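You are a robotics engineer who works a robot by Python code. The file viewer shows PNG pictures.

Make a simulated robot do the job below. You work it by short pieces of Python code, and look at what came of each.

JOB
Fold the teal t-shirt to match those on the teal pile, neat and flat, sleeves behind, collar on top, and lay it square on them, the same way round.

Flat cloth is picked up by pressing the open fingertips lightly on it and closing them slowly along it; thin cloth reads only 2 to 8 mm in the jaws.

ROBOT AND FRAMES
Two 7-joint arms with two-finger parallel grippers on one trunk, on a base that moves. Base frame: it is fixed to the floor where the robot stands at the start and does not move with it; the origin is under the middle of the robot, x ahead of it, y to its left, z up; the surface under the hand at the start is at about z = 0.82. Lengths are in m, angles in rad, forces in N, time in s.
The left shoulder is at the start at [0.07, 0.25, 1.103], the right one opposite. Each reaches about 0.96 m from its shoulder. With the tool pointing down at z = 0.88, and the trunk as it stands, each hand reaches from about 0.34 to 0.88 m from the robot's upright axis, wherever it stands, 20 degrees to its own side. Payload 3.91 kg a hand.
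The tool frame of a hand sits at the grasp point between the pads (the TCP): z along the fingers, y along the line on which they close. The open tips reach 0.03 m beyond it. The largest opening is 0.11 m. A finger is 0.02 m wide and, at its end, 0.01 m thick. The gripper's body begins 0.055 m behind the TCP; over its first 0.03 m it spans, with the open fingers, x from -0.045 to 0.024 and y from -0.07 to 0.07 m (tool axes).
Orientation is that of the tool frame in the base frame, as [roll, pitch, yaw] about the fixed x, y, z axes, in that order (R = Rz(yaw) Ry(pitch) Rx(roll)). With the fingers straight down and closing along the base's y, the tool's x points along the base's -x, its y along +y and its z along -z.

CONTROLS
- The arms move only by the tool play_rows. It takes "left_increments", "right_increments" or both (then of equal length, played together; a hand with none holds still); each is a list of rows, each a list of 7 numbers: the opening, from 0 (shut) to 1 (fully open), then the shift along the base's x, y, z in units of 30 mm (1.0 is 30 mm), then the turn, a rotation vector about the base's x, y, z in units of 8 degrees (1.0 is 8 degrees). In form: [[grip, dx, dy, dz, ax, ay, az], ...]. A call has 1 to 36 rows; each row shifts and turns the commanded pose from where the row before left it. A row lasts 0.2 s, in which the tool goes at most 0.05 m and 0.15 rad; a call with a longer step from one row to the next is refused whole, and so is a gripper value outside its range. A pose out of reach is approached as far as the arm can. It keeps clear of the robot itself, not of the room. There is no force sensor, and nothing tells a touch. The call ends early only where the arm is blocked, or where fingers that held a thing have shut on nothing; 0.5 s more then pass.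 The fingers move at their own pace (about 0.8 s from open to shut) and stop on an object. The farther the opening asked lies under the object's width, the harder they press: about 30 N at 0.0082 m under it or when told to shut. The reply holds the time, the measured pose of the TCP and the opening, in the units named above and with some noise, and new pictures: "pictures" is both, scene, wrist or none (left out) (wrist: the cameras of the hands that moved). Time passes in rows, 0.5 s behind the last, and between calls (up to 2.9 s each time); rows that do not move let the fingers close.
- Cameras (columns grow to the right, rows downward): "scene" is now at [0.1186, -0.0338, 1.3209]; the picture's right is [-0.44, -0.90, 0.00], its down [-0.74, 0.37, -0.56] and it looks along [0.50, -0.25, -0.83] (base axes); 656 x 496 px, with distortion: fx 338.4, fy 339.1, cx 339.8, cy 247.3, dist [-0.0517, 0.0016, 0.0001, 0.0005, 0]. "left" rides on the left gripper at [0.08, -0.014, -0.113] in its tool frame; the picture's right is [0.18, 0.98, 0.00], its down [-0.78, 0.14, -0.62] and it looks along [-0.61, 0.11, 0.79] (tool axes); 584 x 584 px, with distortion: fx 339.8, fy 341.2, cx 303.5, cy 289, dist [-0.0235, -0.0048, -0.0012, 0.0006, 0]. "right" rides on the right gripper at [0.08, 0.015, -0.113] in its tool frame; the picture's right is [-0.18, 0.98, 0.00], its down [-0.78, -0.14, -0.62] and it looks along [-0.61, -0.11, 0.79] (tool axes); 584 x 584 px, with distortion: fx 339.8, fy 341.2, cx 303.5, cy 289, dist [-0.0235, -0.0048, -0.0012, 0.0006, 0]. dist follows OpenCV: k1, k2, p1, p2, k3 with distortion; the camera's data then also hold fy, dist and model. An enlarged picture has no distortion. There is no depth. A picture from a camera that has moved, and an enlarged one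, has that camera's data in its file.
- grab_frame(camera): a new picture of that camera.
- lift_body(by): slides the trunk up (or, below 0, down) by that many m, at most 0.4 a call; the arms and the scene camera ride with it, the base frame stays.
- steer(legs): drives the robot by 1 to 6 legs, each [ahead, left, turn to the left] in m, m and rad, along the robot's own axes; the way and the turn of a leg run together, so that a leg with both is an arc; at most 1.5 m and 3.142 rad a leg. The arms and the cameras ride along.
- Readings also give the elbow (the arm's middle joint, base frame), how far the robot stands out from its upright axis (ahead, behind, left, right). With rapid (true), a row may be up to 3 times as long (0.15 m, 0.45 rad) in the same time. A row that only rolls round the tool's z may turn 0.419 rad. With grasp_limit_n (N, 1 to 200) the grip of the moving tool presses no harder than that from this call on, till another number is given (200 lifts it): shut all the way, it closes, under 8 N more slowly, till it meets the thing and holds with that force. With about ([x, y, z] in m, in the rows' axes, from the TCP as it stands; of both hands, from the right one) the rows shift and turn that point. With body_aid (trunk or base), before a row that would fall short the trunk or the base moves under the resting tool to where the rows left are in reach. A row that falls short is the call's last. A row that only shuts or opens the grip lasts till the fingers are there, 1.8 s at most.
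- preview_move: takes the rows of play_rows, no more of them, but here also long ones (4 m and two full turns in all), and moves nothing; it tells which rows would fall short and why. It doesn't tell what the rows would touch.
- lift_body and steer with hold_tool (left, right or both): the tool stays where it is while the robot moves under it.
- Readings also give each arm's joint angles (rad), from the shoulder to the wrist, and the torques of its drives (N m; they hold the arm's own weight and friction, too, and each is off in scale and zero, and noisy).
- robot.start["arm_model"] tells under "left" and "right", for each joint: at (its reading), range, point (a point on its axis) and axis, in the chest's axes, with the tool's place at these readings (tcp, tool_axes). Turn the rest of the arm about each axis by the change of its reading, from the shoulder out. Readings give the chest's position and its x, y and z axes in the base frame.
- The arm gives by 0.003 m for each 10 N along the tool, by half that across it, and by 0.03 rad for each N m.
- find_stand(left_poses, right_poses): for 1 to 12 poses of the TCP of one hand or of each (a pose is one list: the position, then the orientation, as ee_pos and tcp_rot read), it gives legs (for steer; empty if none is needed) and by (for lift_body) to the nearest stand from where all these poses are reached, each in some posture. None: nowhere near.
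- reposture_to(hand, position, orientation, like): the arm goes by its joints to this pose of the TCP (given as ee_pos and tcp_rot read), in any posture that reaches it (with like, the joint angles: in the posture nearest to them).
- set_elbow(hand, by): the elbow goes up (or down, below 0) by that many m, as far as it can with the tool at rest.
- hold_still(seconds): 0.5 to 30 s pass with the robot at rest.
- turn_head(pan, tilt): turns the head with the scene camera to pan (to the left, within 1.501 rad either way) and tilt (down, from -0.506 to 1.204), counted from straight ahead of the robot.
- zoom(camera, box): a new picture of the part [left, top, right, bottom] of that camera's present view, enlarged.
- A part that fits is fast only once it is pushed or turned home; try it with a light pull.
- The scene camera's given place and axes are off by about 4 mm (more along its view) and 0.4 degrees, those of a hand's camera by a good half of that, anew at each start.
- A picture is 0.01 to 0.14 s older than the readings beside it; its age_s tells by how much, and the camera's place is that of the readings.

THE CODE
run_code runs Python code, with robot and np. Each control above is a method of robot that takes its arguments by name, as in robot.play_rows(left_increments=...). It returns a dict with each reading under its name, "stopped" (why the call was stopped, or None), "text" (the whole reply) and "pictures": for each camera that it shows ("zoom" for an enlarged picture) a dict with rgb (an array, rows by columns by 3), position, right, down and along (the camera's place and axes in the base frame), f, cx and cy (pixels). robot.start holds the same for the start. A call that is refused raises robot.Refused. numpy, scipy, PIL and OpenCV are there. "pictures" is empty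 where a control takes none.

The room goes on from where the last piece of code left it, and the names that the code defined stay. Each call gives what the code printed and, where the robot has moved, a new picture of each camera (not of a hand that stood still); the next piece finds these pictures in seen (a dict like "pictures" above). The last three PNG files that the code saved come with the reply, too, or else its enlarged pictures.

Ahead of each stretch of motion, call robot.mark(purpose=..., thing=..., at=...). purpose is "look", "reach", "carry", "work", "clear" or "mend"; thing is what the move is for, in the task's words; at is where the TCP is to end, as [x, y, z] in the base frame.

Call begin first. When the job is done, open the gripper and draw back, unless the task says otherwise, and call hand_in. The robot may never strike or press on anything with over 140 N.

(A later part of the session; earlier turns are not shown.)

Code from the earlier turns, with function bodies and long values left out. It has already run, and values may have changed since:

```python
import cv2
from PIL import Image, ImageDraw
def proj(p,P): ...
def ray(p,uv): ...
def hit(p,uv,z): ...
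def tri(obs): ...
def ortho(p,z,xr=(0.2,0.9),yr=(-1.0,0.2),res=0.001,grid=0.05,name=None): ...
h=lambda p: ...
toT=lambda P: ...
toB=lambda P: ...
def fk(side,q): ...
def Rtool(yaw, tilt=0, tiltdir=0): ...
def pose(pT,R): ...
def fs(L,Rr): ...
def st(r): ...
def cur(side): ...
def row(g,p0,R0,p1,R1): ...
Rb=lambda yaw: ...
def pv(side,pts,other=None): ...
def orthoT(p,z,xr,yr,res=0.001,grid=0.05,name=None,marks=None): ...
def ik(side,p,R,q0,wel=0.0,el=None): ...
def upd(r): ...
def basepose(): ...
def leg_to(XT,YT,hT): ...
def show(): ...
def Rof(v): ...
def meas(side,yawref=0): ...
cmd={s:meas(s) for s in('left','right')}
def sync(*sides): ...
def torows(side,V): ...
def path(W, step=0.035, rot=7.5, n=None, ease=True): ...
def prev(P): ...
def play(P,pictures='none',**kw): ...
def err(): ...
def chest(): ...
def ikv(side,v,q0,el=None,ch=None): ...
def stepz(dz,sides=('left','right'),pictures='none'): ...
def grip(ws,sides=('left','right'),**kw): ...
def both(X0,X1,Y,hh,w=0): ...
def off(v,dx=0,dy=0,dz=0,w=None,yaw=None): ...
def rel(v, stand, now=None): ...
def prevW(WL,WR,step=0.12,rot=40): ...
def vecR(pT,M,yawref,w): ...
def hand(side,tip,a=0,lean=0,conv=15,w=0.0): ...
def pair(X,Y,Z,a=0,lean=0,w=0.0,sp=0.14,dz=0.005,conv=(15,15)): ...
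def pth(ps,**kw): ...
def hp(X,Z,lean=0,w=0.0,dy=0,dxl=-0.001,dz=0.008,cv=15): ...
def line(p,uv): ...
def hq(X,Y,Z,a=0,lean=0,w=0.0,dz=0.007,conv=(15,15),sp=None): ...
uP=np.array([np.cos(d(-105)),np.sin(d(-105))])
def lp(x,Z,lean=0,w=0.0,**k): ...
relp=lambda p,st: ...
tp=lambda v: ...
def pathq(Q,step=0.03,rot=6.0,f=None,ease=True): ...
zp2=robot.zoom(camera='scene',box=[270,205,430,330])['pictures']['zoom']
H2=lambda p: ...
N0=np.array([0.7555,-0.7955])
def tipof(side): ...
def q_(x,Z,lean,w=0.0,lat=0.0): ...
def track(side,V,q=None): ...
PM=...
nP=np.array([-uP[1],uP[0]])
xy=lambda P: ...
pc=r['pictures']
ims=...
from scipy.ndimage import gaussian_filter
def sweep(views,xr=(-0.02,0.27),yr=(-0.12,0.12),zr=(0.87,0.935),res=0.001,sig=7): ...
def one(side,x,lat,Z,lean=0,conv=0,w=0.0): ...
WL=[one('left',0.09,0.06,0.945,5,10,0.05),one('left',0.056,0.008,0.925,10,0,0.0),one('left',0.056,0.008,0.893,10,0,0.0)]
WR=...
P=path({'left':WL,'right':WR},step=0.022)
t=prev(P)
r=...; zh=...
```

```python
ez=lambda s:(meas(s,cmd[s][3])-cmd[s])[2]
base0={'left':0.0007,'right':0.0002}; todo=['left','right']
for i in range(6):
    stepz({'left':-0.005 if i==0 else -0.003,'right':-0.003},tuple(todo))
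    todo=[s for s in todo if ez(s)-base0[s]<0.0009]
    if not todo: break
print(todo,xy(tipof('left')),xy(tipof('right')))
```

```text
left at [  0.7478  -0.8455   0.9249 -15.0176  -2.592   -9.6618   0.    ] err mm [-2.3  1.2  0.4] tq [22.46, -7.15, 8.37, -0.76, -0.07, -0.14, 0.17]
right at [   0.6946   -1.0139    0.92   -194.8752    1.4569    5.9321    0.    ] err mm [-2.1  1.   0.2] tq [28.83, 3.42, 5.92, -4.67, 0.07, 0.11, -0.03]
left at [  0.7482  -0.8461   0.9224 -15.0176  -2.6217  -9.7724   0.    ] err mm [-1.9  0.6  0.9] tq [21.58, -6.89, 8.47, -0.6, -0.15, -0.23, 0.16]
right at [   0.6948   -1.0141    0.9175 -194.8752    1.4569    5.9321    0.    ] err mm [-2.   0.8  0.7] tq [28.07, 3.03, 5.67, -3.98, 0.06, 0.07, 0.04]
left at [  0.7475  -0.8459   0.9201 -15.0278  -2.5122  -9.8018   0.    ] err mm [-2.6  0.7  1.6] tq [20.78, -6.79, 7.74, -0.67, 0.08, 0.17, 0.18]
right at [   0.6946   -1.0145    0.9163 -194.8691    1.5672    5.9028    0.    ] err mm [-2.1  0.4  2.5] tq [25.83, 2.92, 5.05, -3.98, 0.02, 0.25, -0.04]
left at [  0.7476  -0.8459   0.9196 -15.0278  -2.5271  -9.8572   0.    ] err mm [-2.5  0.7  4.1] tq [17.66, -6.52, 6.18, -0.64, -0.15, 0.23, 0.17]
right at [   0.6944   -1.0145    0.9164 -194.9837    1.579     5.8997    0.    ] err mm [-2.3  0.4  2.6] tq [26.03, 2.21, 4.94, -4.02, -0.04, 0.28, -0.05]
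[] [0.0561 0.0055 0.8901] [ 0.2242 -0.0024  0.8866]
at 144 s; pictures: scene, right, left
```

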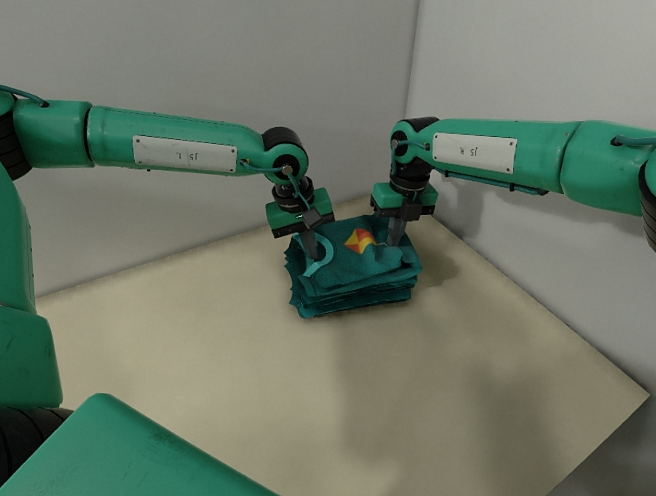

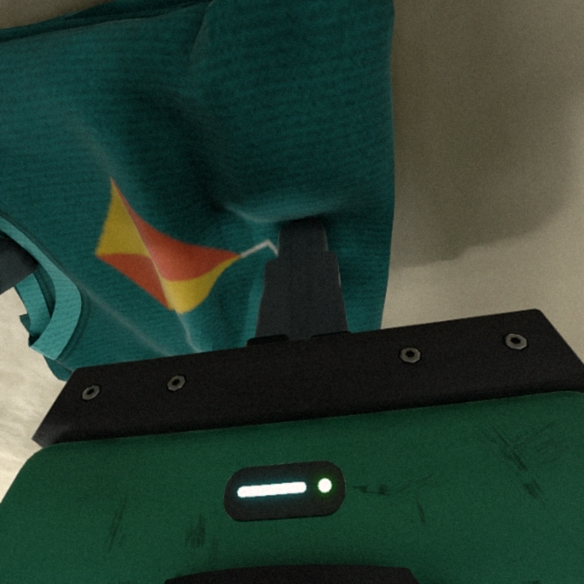

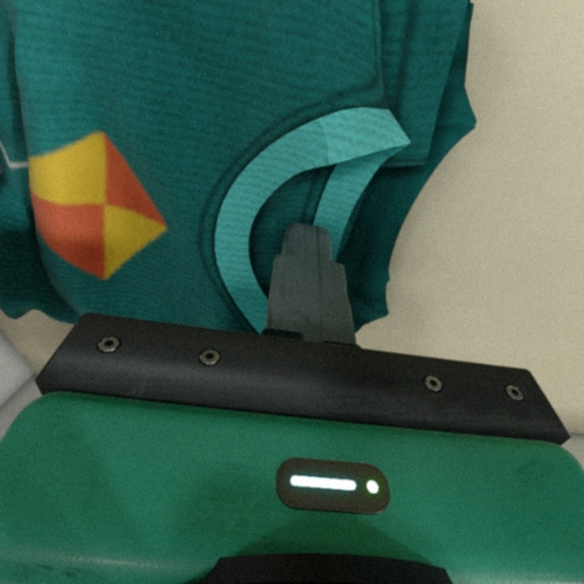

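```python
L=cmd['left'].copy()
P={'left':np.array([off(L,0,0,0.0018)]+[off(L,-uP[0]*s,-uP[1]*s,0.0018) for s in (0.004,0.009,0.014,0.018)])}
r=play(P); err()
zh=robot.zoom(camera='scene',box=[275,190,445,330])['pictures']['zoom']; Image.fromarray(zh['rgb']).resize((984,753),Image.LANCZOS).save('b.png')
```

```text
left at [  0.7527  -0.8287   0.9184 -15.0176  -2.6366  -9.8278   0.    ] err mm [-2.1  0.6  1.1] tq [19.98, -7.83, 7.54, -0.61, 0.0, 0.39, 0.18]
right at [   0.6946   -1.0144    0.9164 -194.9837    1.579     5.8997    0.    ] err mm [-2.1  0.5  2.6] tq [26.44, 3.03, 5.01, -3.81, -0.06, 0.14, 0.0]
at 146 s; pictures: scene, left, b.png
```

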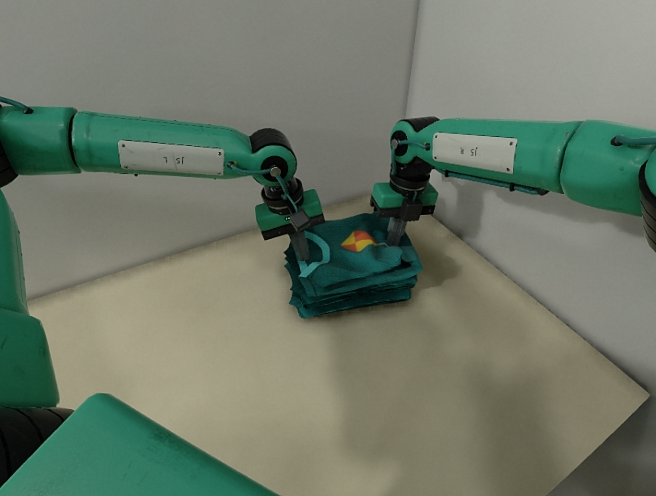

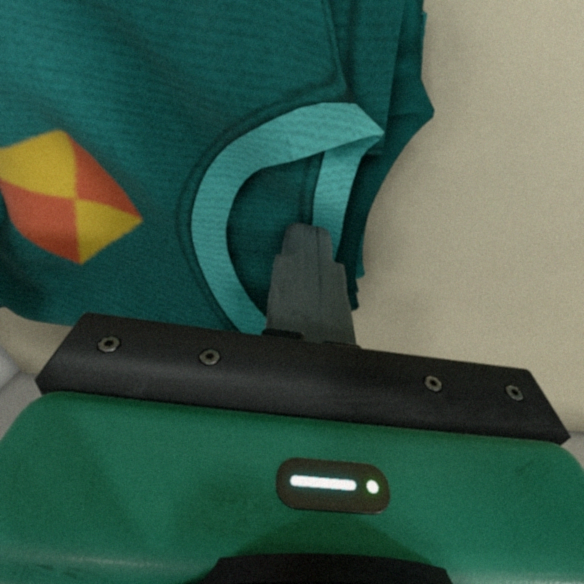

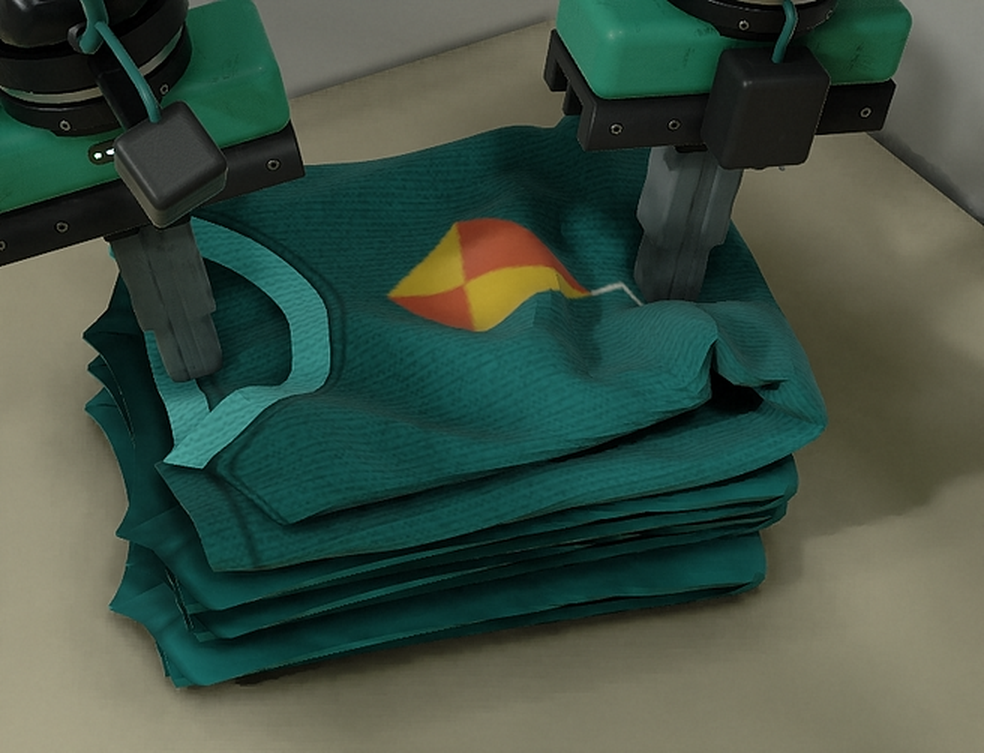

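```python
WL=[one('left',0.038,0.006,0.912,10,0,0.0),one('left',0.052,-0.04,0.925,10,0,0.0),one('left',0.066,-0.067,0.908,10,0,0.0)]
WR=[one('right',0.226,-0.002,0.915,-6,0,0.0),one('right',0.229,-0.045,0.932,-6,0,0.0),one('right',0.230,-0.072,0.912,-6,0,0.0)]
P=path({'left':WL,'right':WR},step=0.022)
t=prev(P); print(len(P['left']),t)
for e in track('right',list(P['right']))[::3]: print(e)
if t.startswith('every'):
    robot.mark(purpose='mend',thing='folded teal t-shirt: smooth the near edge',at=list(toB(P['left'][-1][:3])))
    r=play(P,pictures='both'); err(); pc=r['pictures']
    zh=robot.zoom(camera='scene',box=[275,190,445,330])['pictures']['zoom']; Image.fromarray(zh['rgb']).resize((984,753),Image.LANCZOS).save('b.png')
    ims=[orthoT(pc['right'],0.895,(0.56,0.90),(-1.10,-0.72),0.0006,marks=[tipof('right')]),orthoT(pc['left'],0.900,(0.56,0.90),(-1.10,-0.72),0.0006,marks=[tipof('left')])]
    Image.fromarray(np.hstack(ims)).save('c.png')
```

```text
7 every row is in reach
(array([ 0.3322, -1.0245,  1.203 ]), array([ 1.8564, -0.1903, -2.1293,  0.9182, -0.8476,  1.2651,  0.248 ]), np.float64(2.6216609201559593e-08))
(array([ 0.3006, -1.041 ,  1.2436]), array([ 1.9579, -0.1001, -2.1096,  1.1005, -0.8357,  1.2483,  0.3069]), np.float64(7.02921182702197e-08))
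(array([ 0.2741, -1.0589,  1.2571]), array([ 1.9915, -0.0203, -2.1343,  1.2988, -0.8636,  1.1516,  0.3768]), np.float64(2.0911278705303415e-08))
left at [  0.6721  -0.8366   0.9456 -15.0278  -2.5122  -9.8018   0.    ] err mm [-2.9  0.3  1.1] tq [20.06, -6.64, 8.09, -1.17, -0.07, -0.2, 0.17]
right at [   0.6233   -1.0016    0.9425 -194.9264    1.6026    6.012     0.    ] err mm [-2.3  0.5  0.7] tq [27.14, 3.27, 7.01, -5.0, 0.04, 0.1, 0.0]
at 151 s; pictures: scene, right, left, b.png, c.png
```

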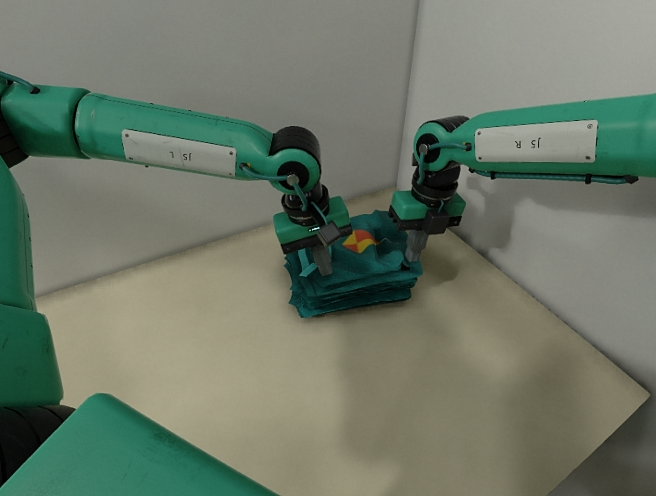

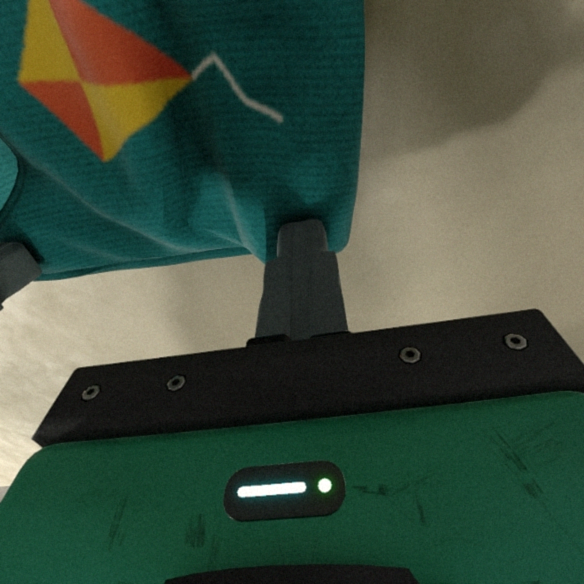

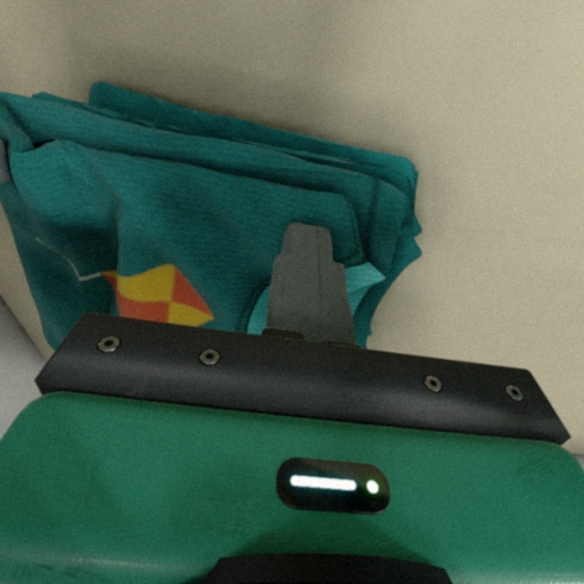

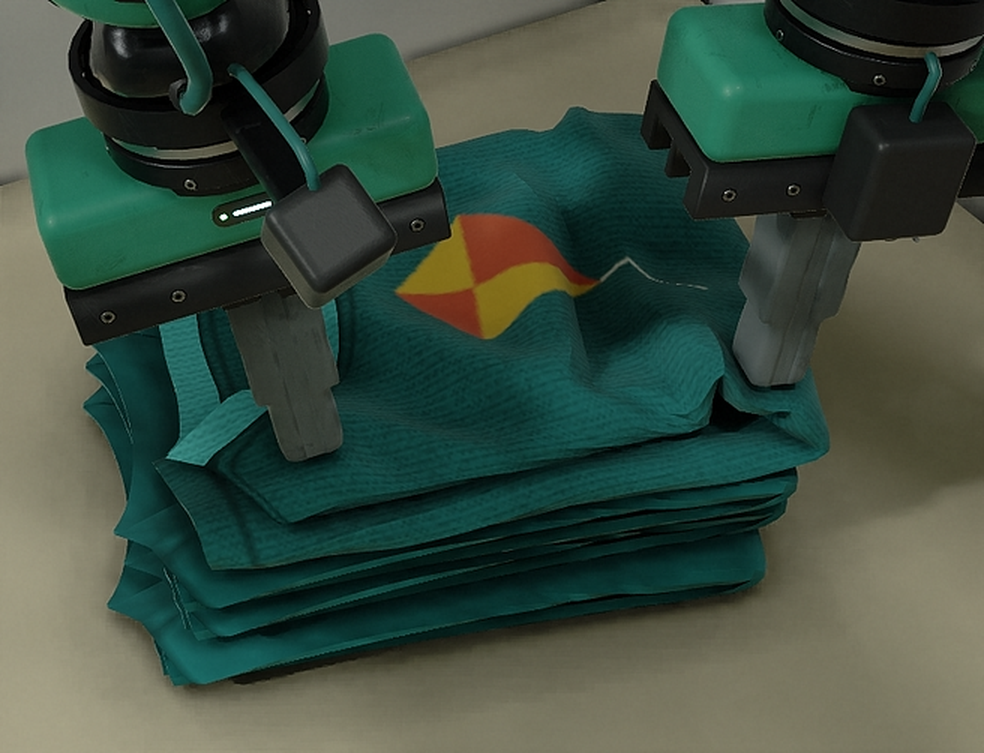

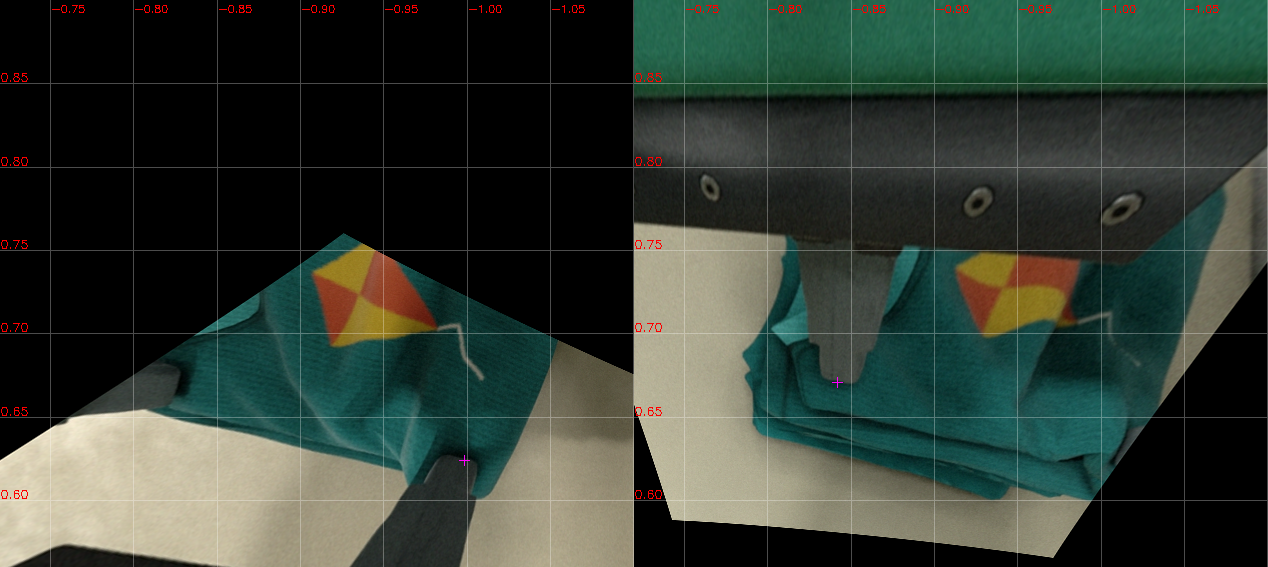

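```python
P=path({'left':[one('left',0.066,-0.068,0.886,10,0,0.0)],'right':[one('right',0.231,-0.072,0.8845,-6,0,0.0)]},n=3)
r=play(P); err()
base0={'left':0.0009,'right':0.0005}; need={'left':0.001,'right':0.0015}
for i in range(4):
    todo=[s for s in ('left','right') if ez(s)-base0[s]<need[s]]
    if not todo: break
    stepz(-0.003,tuple(todo))
print(todo,xy(tipof('left')),xy(tipof('right')))
```

```text
left at [  0.6713  -0.8357   0.9245 -15.0278  -2.5122  -9.8018   0.    ] err mm [-2.8  0.9  2. ] tq [19.3, -7.37, 6.99, -0.75, -0.01, -0.05, 0.17]
right at [   0.6235   -1.002     0.9169 -194.9203    1.6834    5.8718    0.    ] err mm [-1.9  1.   2.6] tq [24.32, 1.97, 5.46, -3.91, -0.15, -0.06, -0.01]
[] [ 0.0659 -0.0709  0.895 ] [ 0.2305 -0.074   0.8871]
at 152 s; pictures: scene, right, left
```

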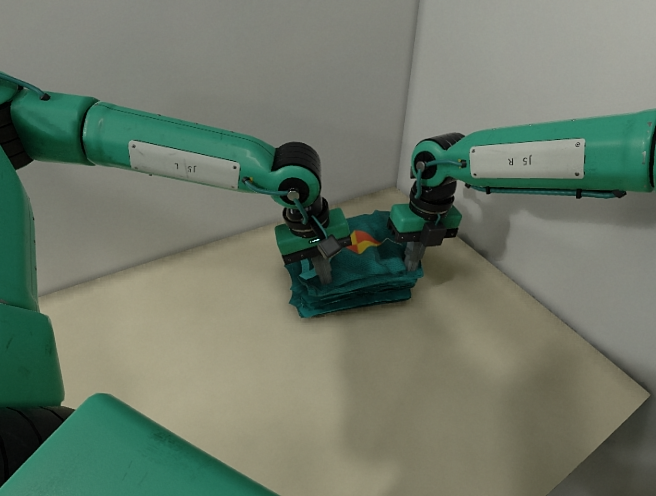

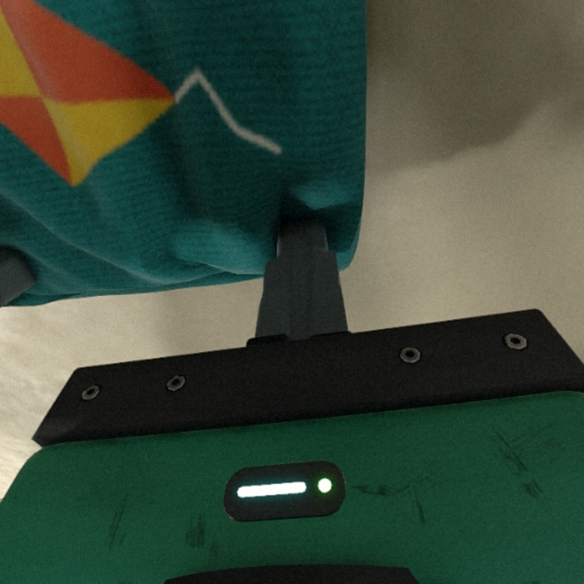

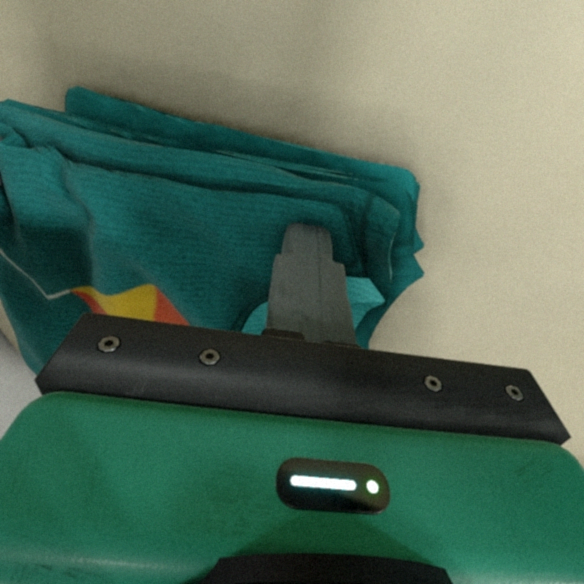

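```python
L=cmd['left'].copy()
P={'left':np.array([off(L,*(-uP*s-nP*s*0.12),-s*0.06) for s in (0.004,0.010,0.016,0.022,0.027)])}
r=play(P); err()
zh=robot.zoom(camera='scene',box=[275,190,445,330])['pictures']['zoom']; Image.fromarray(zh['rgb']).resize((984,753),Image.LANCZOS).save('b.png')
```

```text
left at [  0.6747  -0.8092   0.9221 -15.0278  -2.5271  -9.8572   0.    ] err mm [-3.2  0.5  1.2] tq [18.92, -7.37, 7.02, -0.09, 0.0, 0.24, 0.23]
right at [   0.6236   -1.0021    0.9167 -194.9203    1.6834    5.8718    0.    ] err mm [-1.7  0.9  2.4] tq [24.73, 2.58, 5.35, -3.77, -0.2, 0.03, 0.0]
at 153 s; pictures: scene, left, b.png
```

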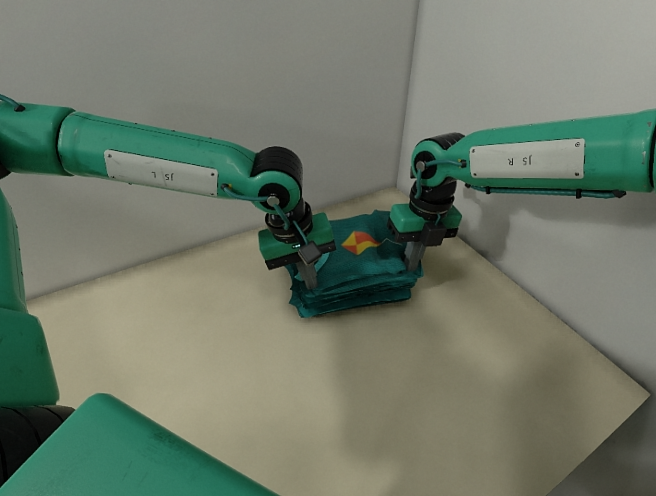

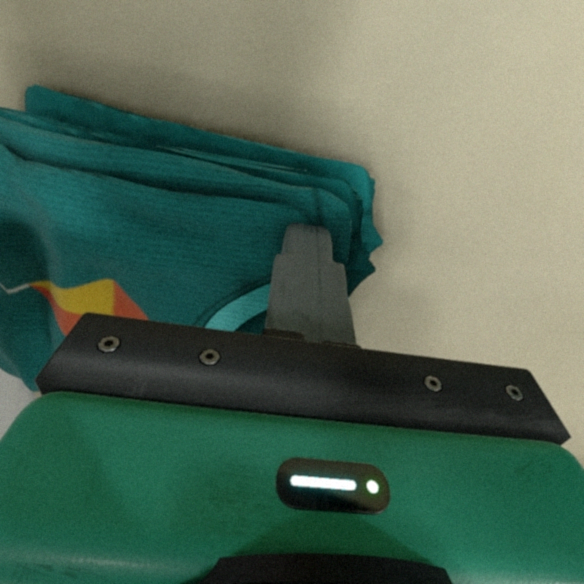

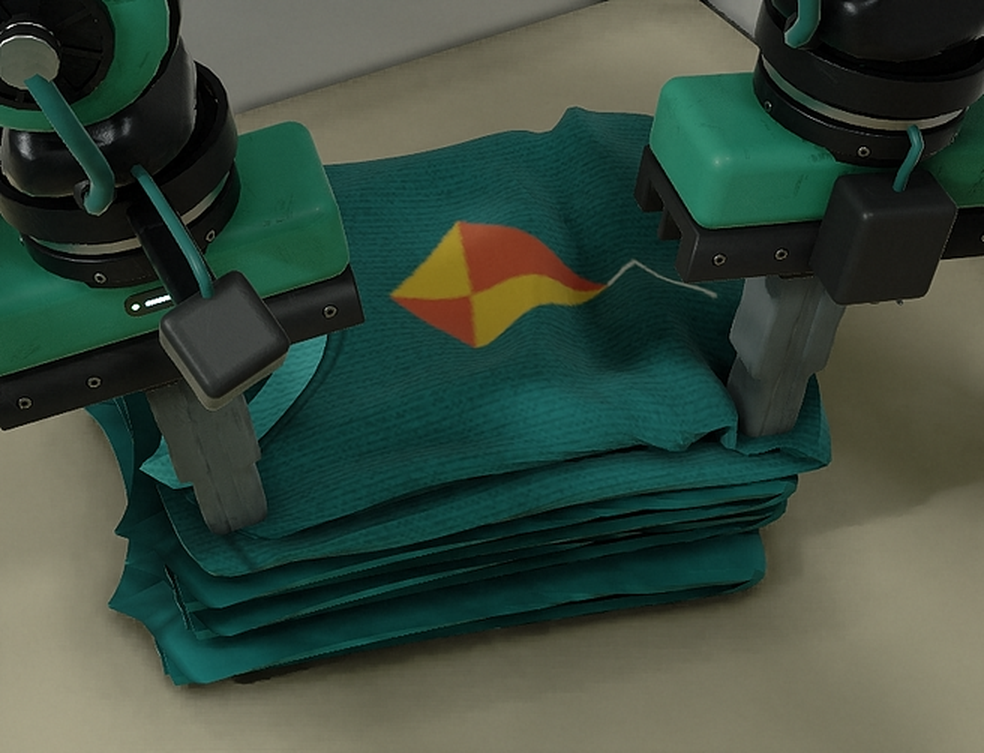

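```python
WL=[one('left',0.039,-0.071,0.912,10,0,0.0),one('left',0.048,0.0,0.935,10,0,0.0),one('left',0.062,0.074,0.918,10,0,0.0)]
WR=[one('right',0.231,-0.072,0.915,-6,0,0.0),one('right',0.232,0.0,0.938,-4,9,0.0),one('right',0.232,0.072,0.918,-3,18,0.0)]
P=path({'left':WL,'right':WR},step=0.028)
t=prev(P); print(len(P['left']),t)
for e in track('right',list(P['right']))[::3]: print(e)
for e in track('left',list(P['left']))[::3]: print(e)
if t.startswith('every'):
    robot.mark(purpose='mend',thing='folded teal t-shirt: smooth the far edge',at=list(toB(P['left'][-1][:3])))
    r=play(P,pictures='both'); err(); pc=r['pictures']
    zh=robot.zoom(camera='scene',box=[275,190,445,330])['pictures']['zoom']; Image.fromarray(zh['rgb']).resize((984,753),Image.LANCZOS).save('b.png')
    ims=[orthoT(pc['right'],0.897,(0.56,0.90),(-1.10,-0.72),0.0006,marks=[tipof('right')]),orthoT(pc['left'],0.904,(0.56,0.90),(-1.10,-0.72),0.0006,marks=[tipof('left')])]
    Image.fromarray(np.hstack(ims)).save('c.png')
```

```text
8 every row is in reach
(array([ 0.2766, -1.0593,  1.2506]), array([ 1.9777, -0.0274, -2.1519,  1.298 , -0.8653,  1.1295,  0.374 ]), np.float64(1.4649350743322185e-08))
(array([ 0.2938, -1.0406,  1.255 ]), array([ 1.9912, -0.0894, -2.1255,  1.1482, -0.8837,  1.1209,  0.3446]), np.float64(3.782554017972275e-08))
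(array([ 0.3297, -1.0194,  1.2191]), array([ 1.9027, -0.1953, -2.1385,  0.9276, -0.9419,  1.0149,  0.2974]), np.float64(5.437875373327657e-08))
(array([ 0.8135, -0.44  ,  1.2039]), array([ 2.0913,  1.0104, -2.134 ,  2.1704, -1.438 ,  1.161 , -1.4085]), np.float64(1.7800122413339707e-08))
(array([ 0.8115, -0.4395,  1.2113]), array([ 2.1198,  1.0052, -2.0964,  2.0021, -1.3311,  1.2382, -1.5804]), np.float64(4.001917998331737e-08))
(array([ 0.8152, -0.466 ,  1.2041]), array([ 2.0452,  0.9507, -2.0925,  1.759 , -1.2935,  1.232 , -1.7738]), np.float64(4.404506399774873e-08))
left at [  0.8103  -0.8691   0.955  -15.0176  -2.592   -9.6618   0.    ] err mm [-1.9  0.5  0.5] tq [24.46, -7.49, 8.84, -1.33, -0.02, -0.1, 0.19]
right at [   0.7538   -1.0372    0.9463 -195.3118   18.0192   -1.9113    0.    ] err mm [-1.8  0.  -0.2] tq [28.99, 3.23, 6.21, -5.55, -0.03, -0.18, -0.05]
at 157 s; pictures: scene, right, left, b.png, c.png
```

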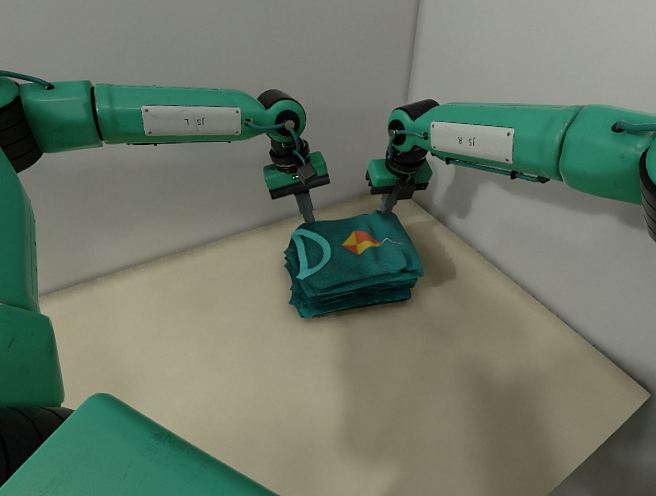

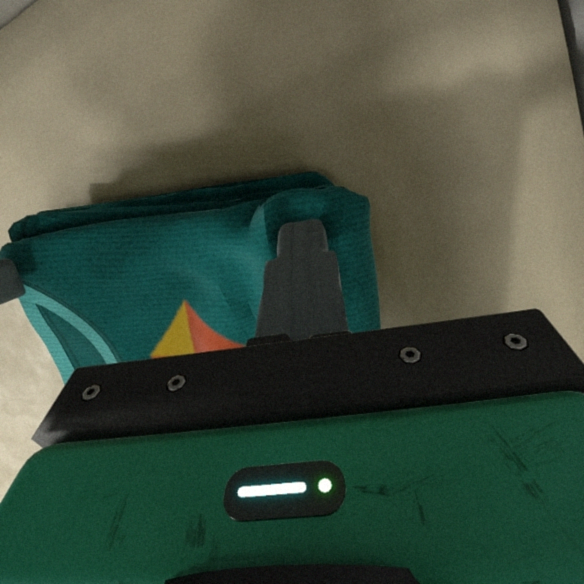

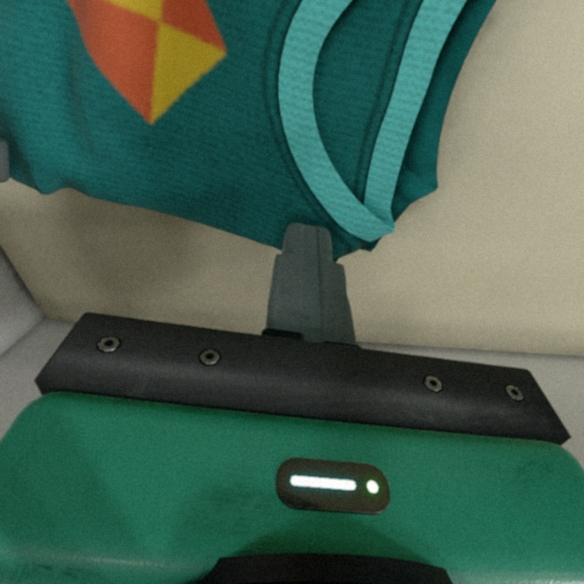

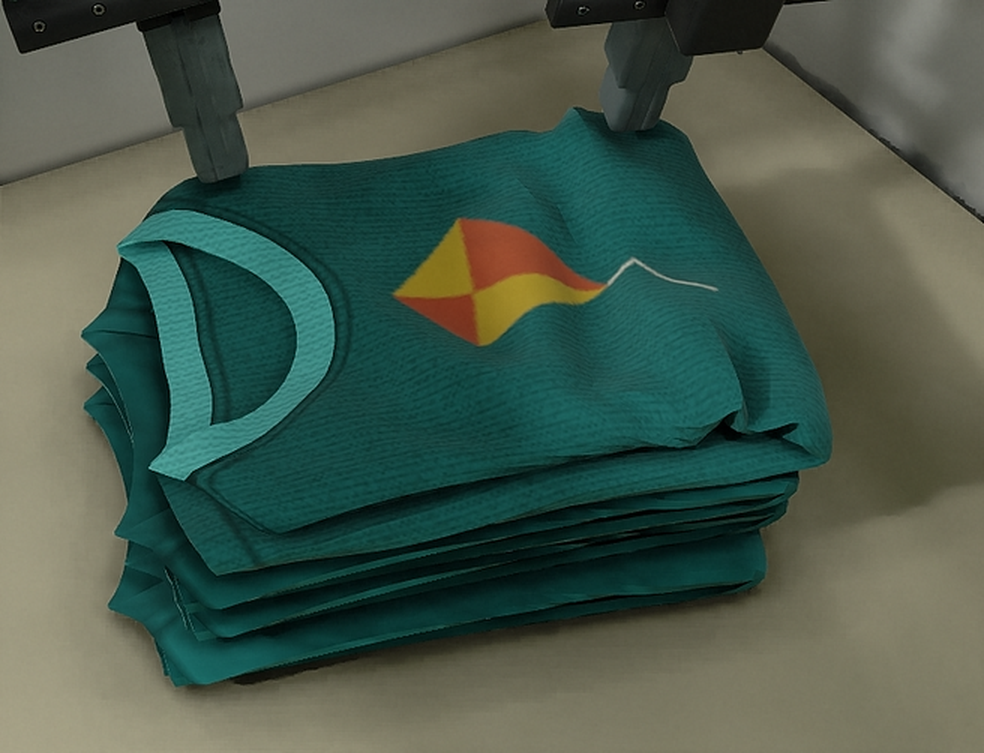

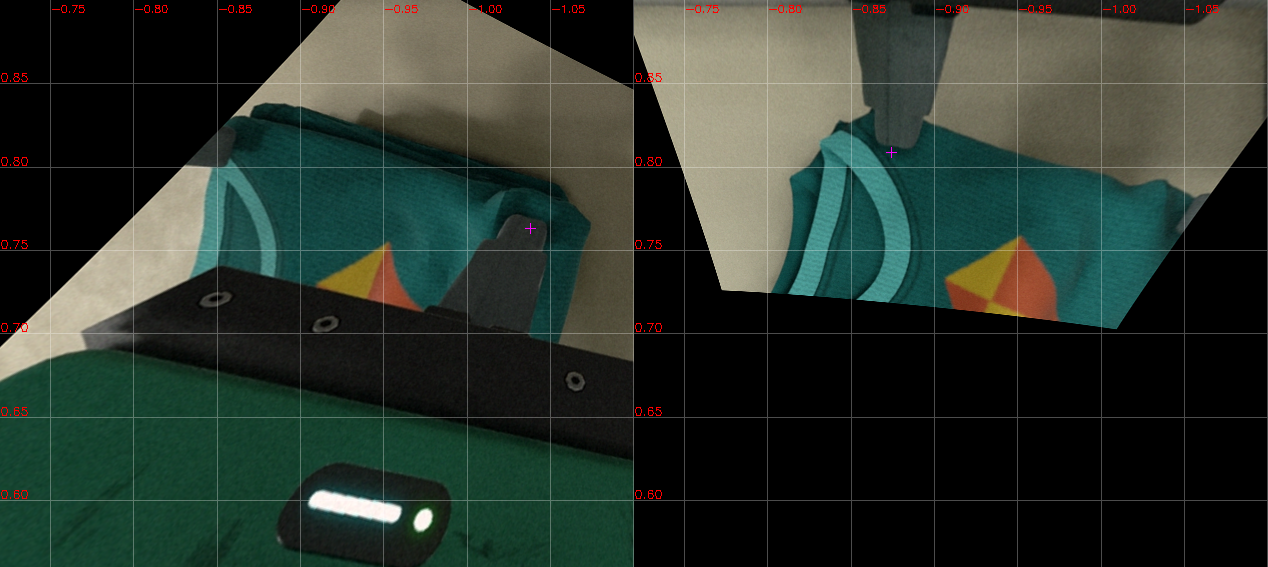

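```python
P=path({'left':[one('left',0.059,0.078,0.887,10,0,0.0)],'right':[one('right',0.238,0.070,0.886,-3,18,0.0)]},n=3)
r=play(P); err()
base0={'left':0.0007,'right':0.0}; need={'left':0.0011,'right':0.0015}
for i in range(4):
    todo=[s for s in ('left','right') if ez(s)-base0[s]<need[s]]
    if not todo: break
    stepz(-0.003,tuple(todo))
print(todo,xy(tipof('left')),xy(tipof('right')))
zh=robot.zoom(camera='scene',box=[275,190,445,330])['pictures']['zoom']; Image.fromarray(zh['rgb']).resize((984,753),Image.LANCZOS).save('b.png')
```

```text
left at [  0.8146  -0.8669   0.9255 -15.0176  -2.6217  -9.7724   0.    ] err mm [-2.3  0.8  2. ] tq [21.82, -6.63, 7.79, -1.42, -0.1, 0.13, 0.14]
right at [   0.7499   -1.0413    0.9173 -195.2001   18.2287   -1.9921    0.    ] err mm [-2.2  1.3  2.8] tq [25.6, 3.58, 4.21, -4.37, -0.23, 0.35, -0.06]
[] [0.0589 0.0756 0.896 ] [0.2374 0.0676 0.8888]
at 158 s; pictures: scene, right, left, b.png
```

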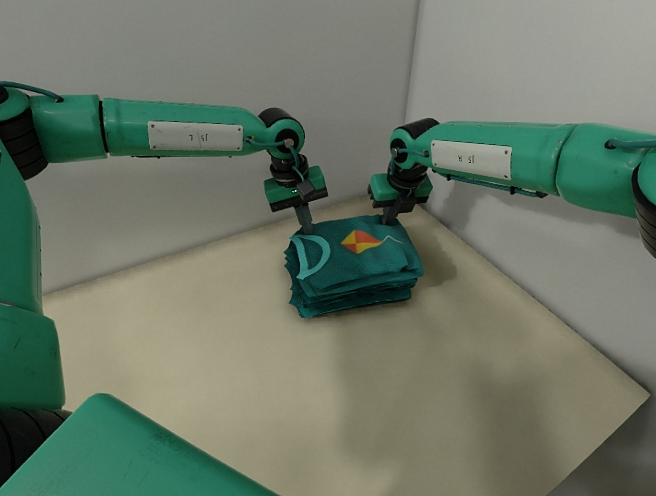

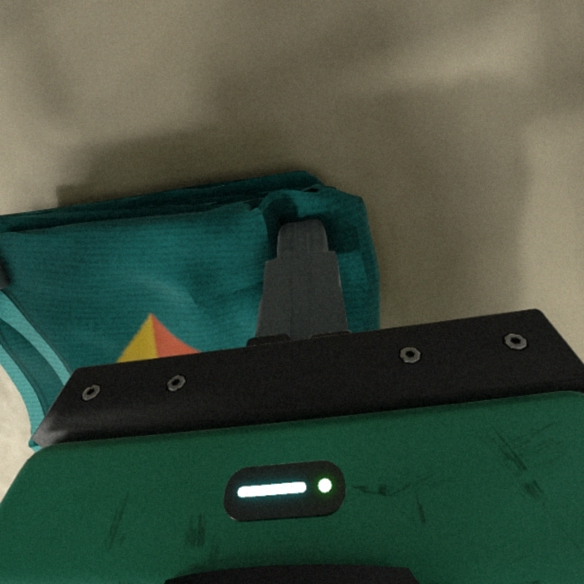

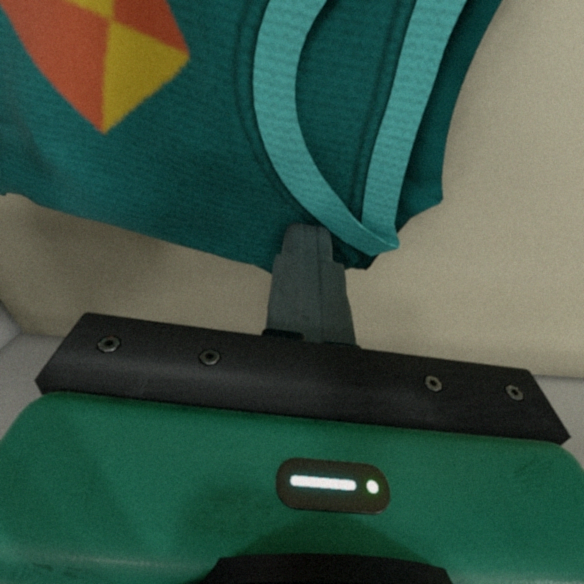

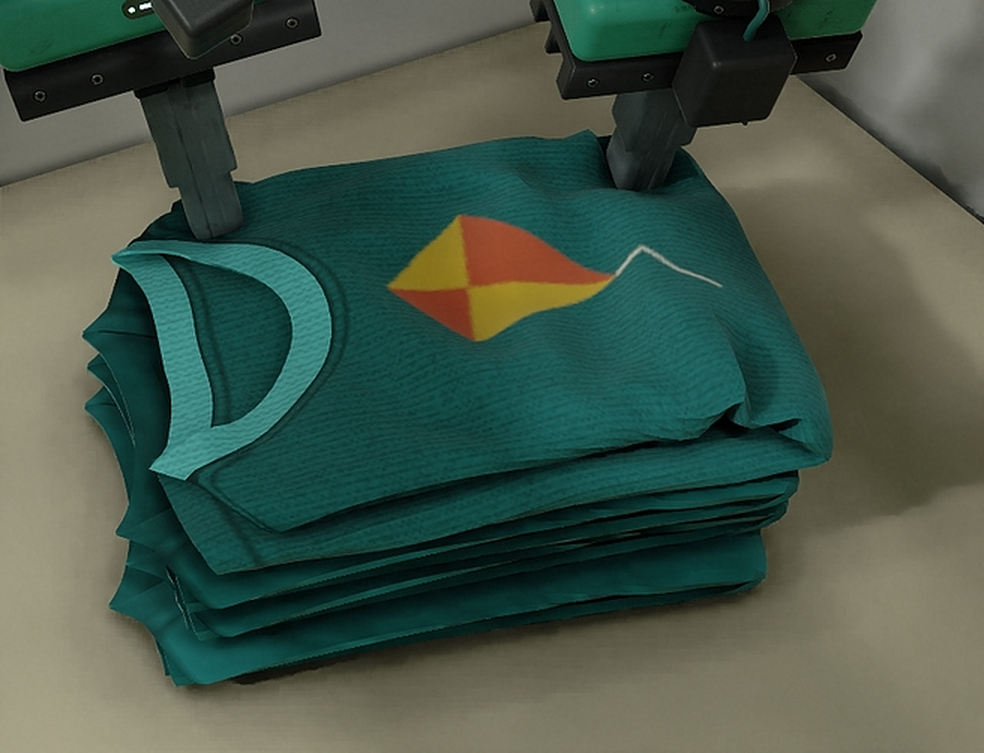

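```python
L,R_=cmd['left'].copy(),cmd['right'].copy()
st_=[off(L,*(-uP*s+nP*s*0.1),-s*0.07) for s in (0.004,0.010,0.016,0.021)]
P={'left':np.array(st_+[st_[-1],off(st_[-1],0,0,0.012),off(st_[-1],0,0,0.035),off(st_[-1],0,0,0.06)]),'right':np.array([R_]*5+[off(R_,0,0,0.008),off(R_,0,0,0.03),off(R_,0,0,0.06)])}
r=play(P,pictures='both'); err(); pc=r['pictures']
zh=robot.zoom(camera='scene',box=[275,190,445,330])['pictures']['zoom']; Image.fromarray(zh['rgb']).resize((1312,1004),Image.LANCZOS).save('b.png')
ims=[orthoT(zh,0.893,(0.56,0.90),(-1.10,-0.72),0.0006,marks=PM),orthoT(pc['right'],0.897,(0.56,0.90),(-1.10,-0.72),0.0006,marks=PM),orthoT(pc['left'],0.904,(0.56,0.90),(-1.10,-0.72),0.0006,marks=PM)]
Image.fromarray(np.hstack(ims)).save('c.png')
```

```text
left at [  0.8216  -0.8479   0.9829 -15.0176  -2.592   -9.6618   0.    ] err mm [-2.8 -0.   0.8] tq [22.39, -8.69, 8.92, -1.72, 0.01, -0.15, 0.17]
right at [   0.7504   -1.0424    0.9746 -195.1972   18.023    -1.8753    0.    ] err mm [-1.8  0.2  0.1] tq [29.11, 3.42, 6.09, -5.54, -0.02, -0.15, -0.04]
at 160 s; pictures: scene, right, left, b.png, c.png
```

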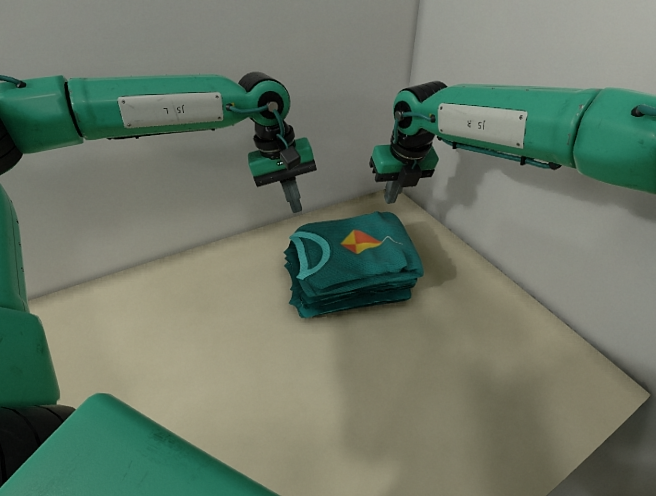

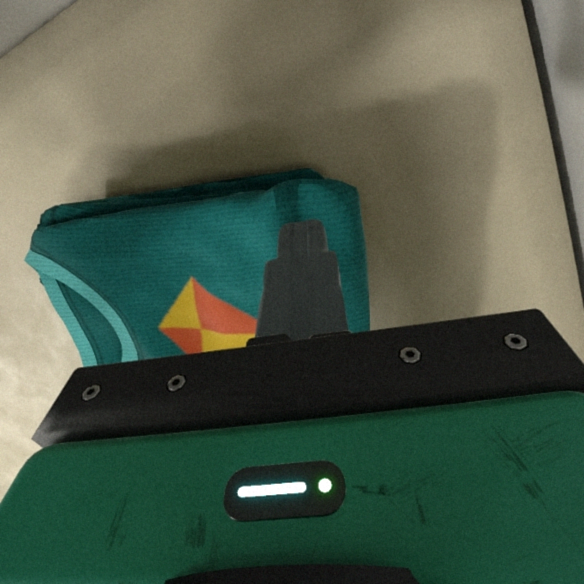

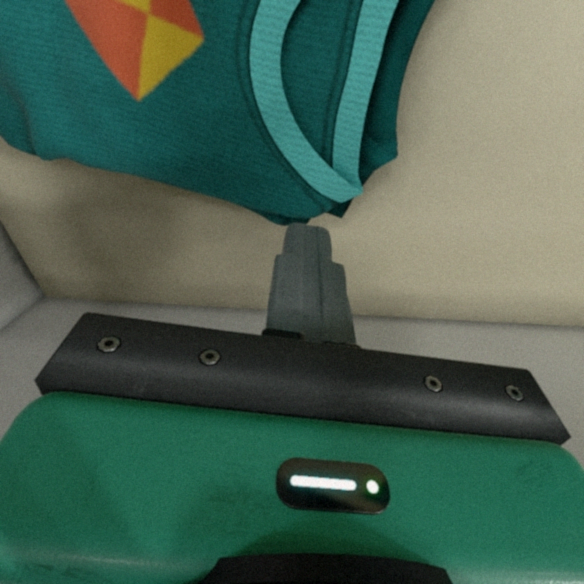

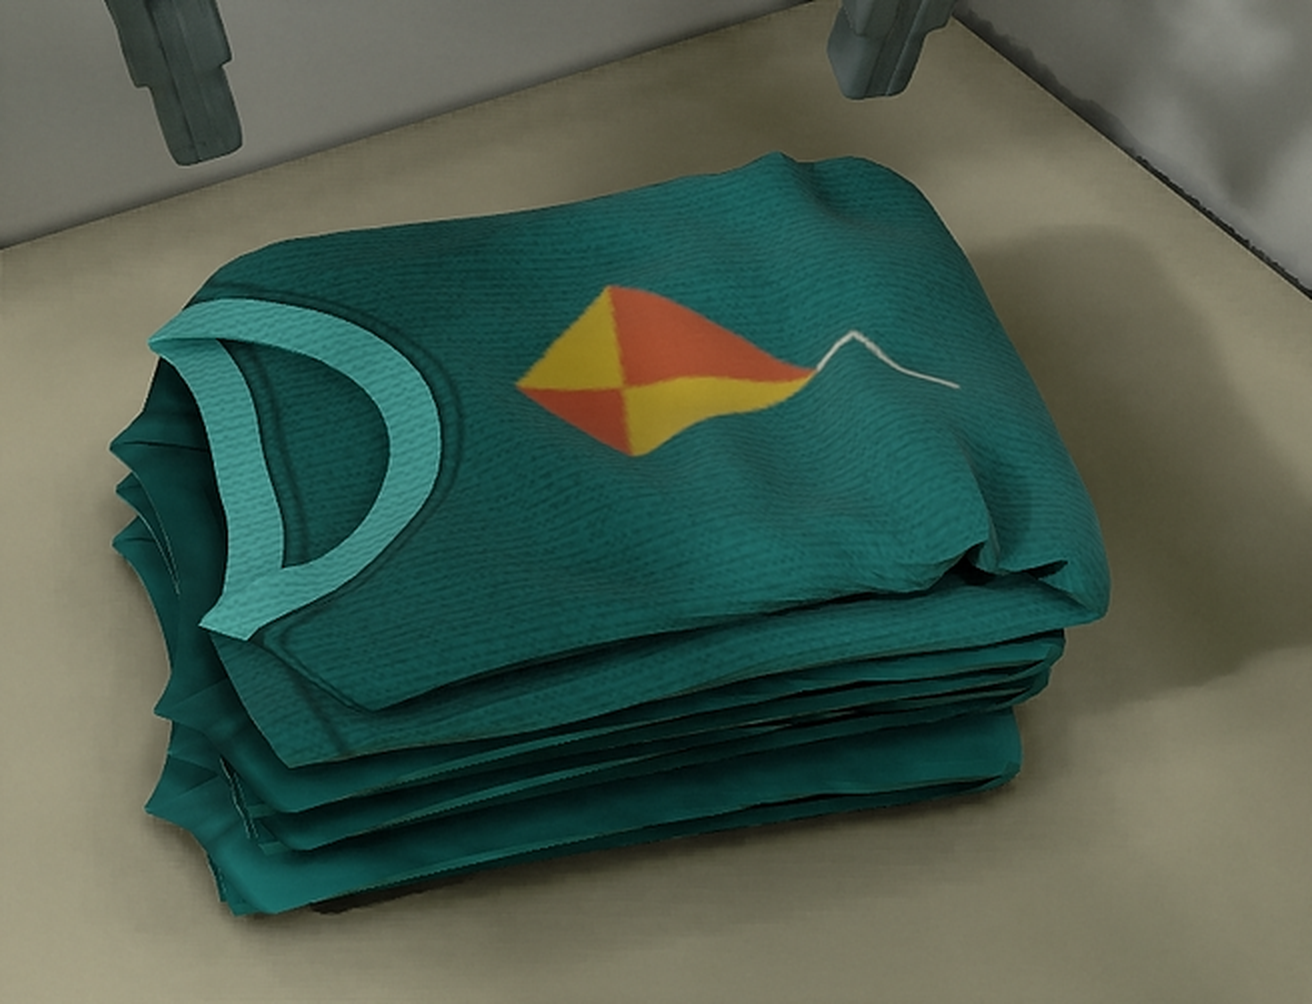

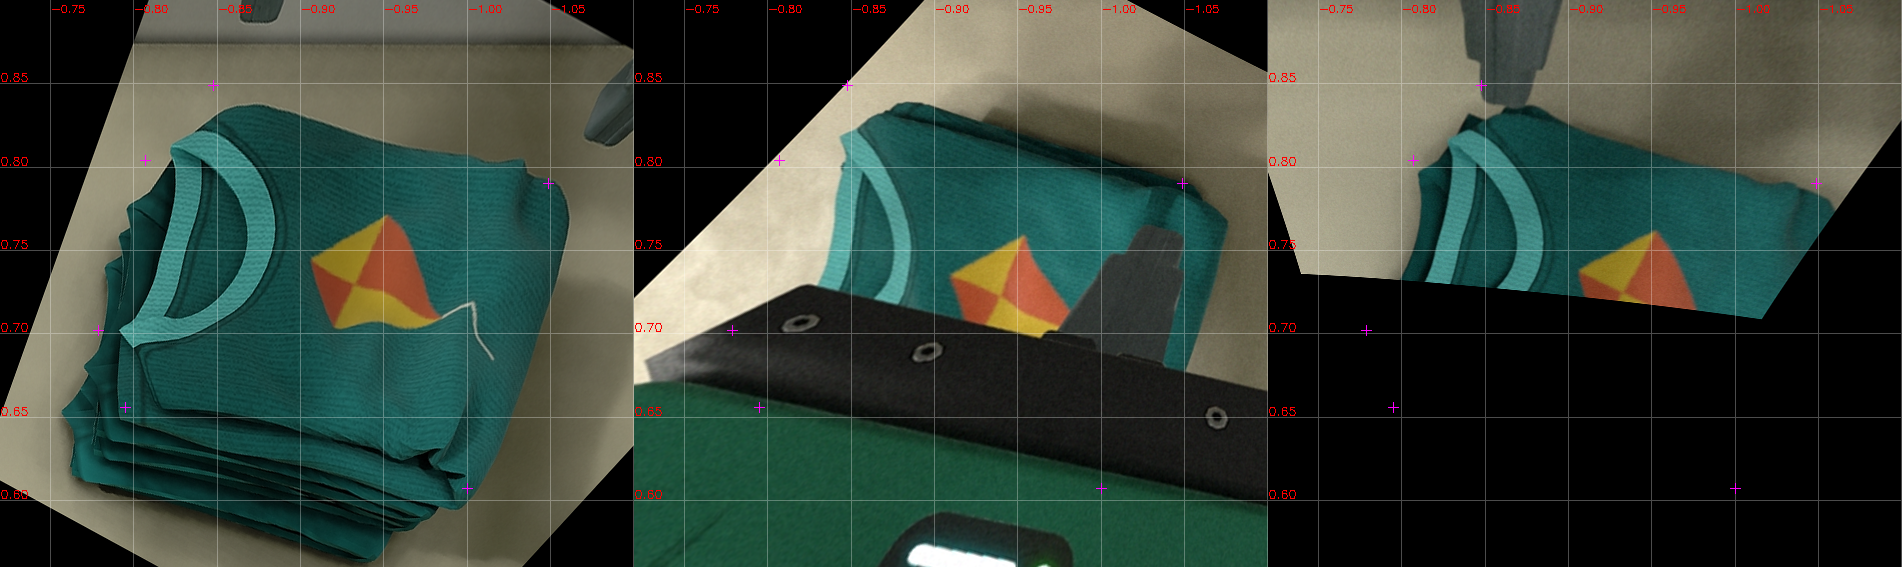

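```python
print('pile bottom corner',toT(hit(zh,[H2((232,914))],0.818)),'was',toT(hit(zp2,[H2((278,903))],0.818)))
for nm,a,r_,l_ in [('kite top',(516,385),(159,328),(203,41)),('kite far',(610,286),(192,277),(138,100)),('kite mid',(622,387),(200,328),(148,14)),('neck far',(148,342),(24,258),(363,190))]:
    ob=[(zh,H2(a)),(pc['right'],r_),(pc['left'],l_)]
    X,e_=tri(ob); print(nm,xy(toT(X)),np.round(np.abs(e_).max(),1))
for nm,a,zz in [('hem near',(290,768),0.879),('fold near',(1105,615),0.884),('neck near',(200,626),0.888),('neck far',(148,342),0.892),('fold far',(890,172),0.893),('shoulder far',(270,243),0.895),('fold mid',(1030,375),0.89)]:
    print(nm,xy(toT(hit(zh,[H2(a)],zz)[0])))
print([xy(np.array([*m,0]))[:2] for m in PM])
```

```text
pile bottom corner [[ 0.6695 -0.7801  0.818 ]] was [[ 0.6678 -0.7832  0.818 ]]
kite top [0.113  0.0115 0.8976] 7.9
kite far [0.1502 0.0463 0.8994] 8.3
kite mid [0.143  0.0062 0.8955] 9.1
neck far [0.0132 0.0732 0.8824] 2.3
hem near [ 0.0256 -0.0929  0.879 ]
fold near [ 0.2397 -0.0963  0.884 ]
neck near [ 0.0103 -0.0486  0.888 ]
neck far [0.0115 0.0627 0.892 ]
fold far [0.2484 0.0895 0.893 ]
shoulder far [0.053  0.0968 0.895 ]
fold mid [ 0.2546 -0.0088  0.89  ]
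[array([ 0.0253, -0.0962]), array([0.0265, 0.1039]), array([0.2359, 0.0989]), array([ 0.236 , -0.0905]), array([-0.0014,  0.0498]), array([-0.0021, -0.0559])]
at 160 s; pictures: none, as the robot has not moved
```

```python
P=path({'left':[one('left',-0.06,-0.03,1.05,5,0,0.11)],'right':[one('right',0.17,-0.08,1.06,-3,8,0.11)]},step=0.03)
t=prev(P); print(len(P['left']),t)
ok=True
for e in track('right',list(P['right']))[::2]: print(e[0]); ok&=e[0][1]>-1.09
for e in track('left',list(P['left']))[::2]: print(e[0]); ok&=e[0][0]<0.86
if t.startswith('every') and ok:
    robot.mark(purpose='clear',thing='folded teal t-shirt on the pile',at=list(toB(P['right'][-1][:3])))
    r=play(P); show()
    robot.zoom(camera='scene',box=[265,190,445,330]);
```

```text
8 every row is in reach
[ 0.3225 -1.0226  1.2335]
[ 0.2979 -1.0256  1.2741]
[ 0.2742 -1.0237  1.3088]
[ 0.2509 -1.0188  1.3387]
[ 0.8135 -0.4395  1.2075]
[ 0.8077 -0.4081  1.2119]
[ 0.801  -0.3797  1.2129]
[ 0.7938 -0.3548  1.2117]
left T [ 0.7411 -0.7278  1.0878] yaw -14.7 z [-0.024 -0.085 -0.996] w 0.1097 q [2.403, 1.21, -2.028, 2.07, -1.166, 1.641, -1.651] elb [ 0.79 -0.35  1.21]
right T [ 0.6268 -0.9394  1.0898] yaw 164.4 z [ 0.148  0.013 -0.989] w 0.1097 q [2.248, -0.017, -1.99, 1.401, -0.84, 1.204, 0.536] elb [ 0.24 -1.02  1.35]
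base (array([ 0.1836, -0.5794]), np.float64(-52.970764178220165)) chest z 1.102 t 162.2 stopped None
at 162 s; pictures: scene, right, left, 329_zoom.png
```

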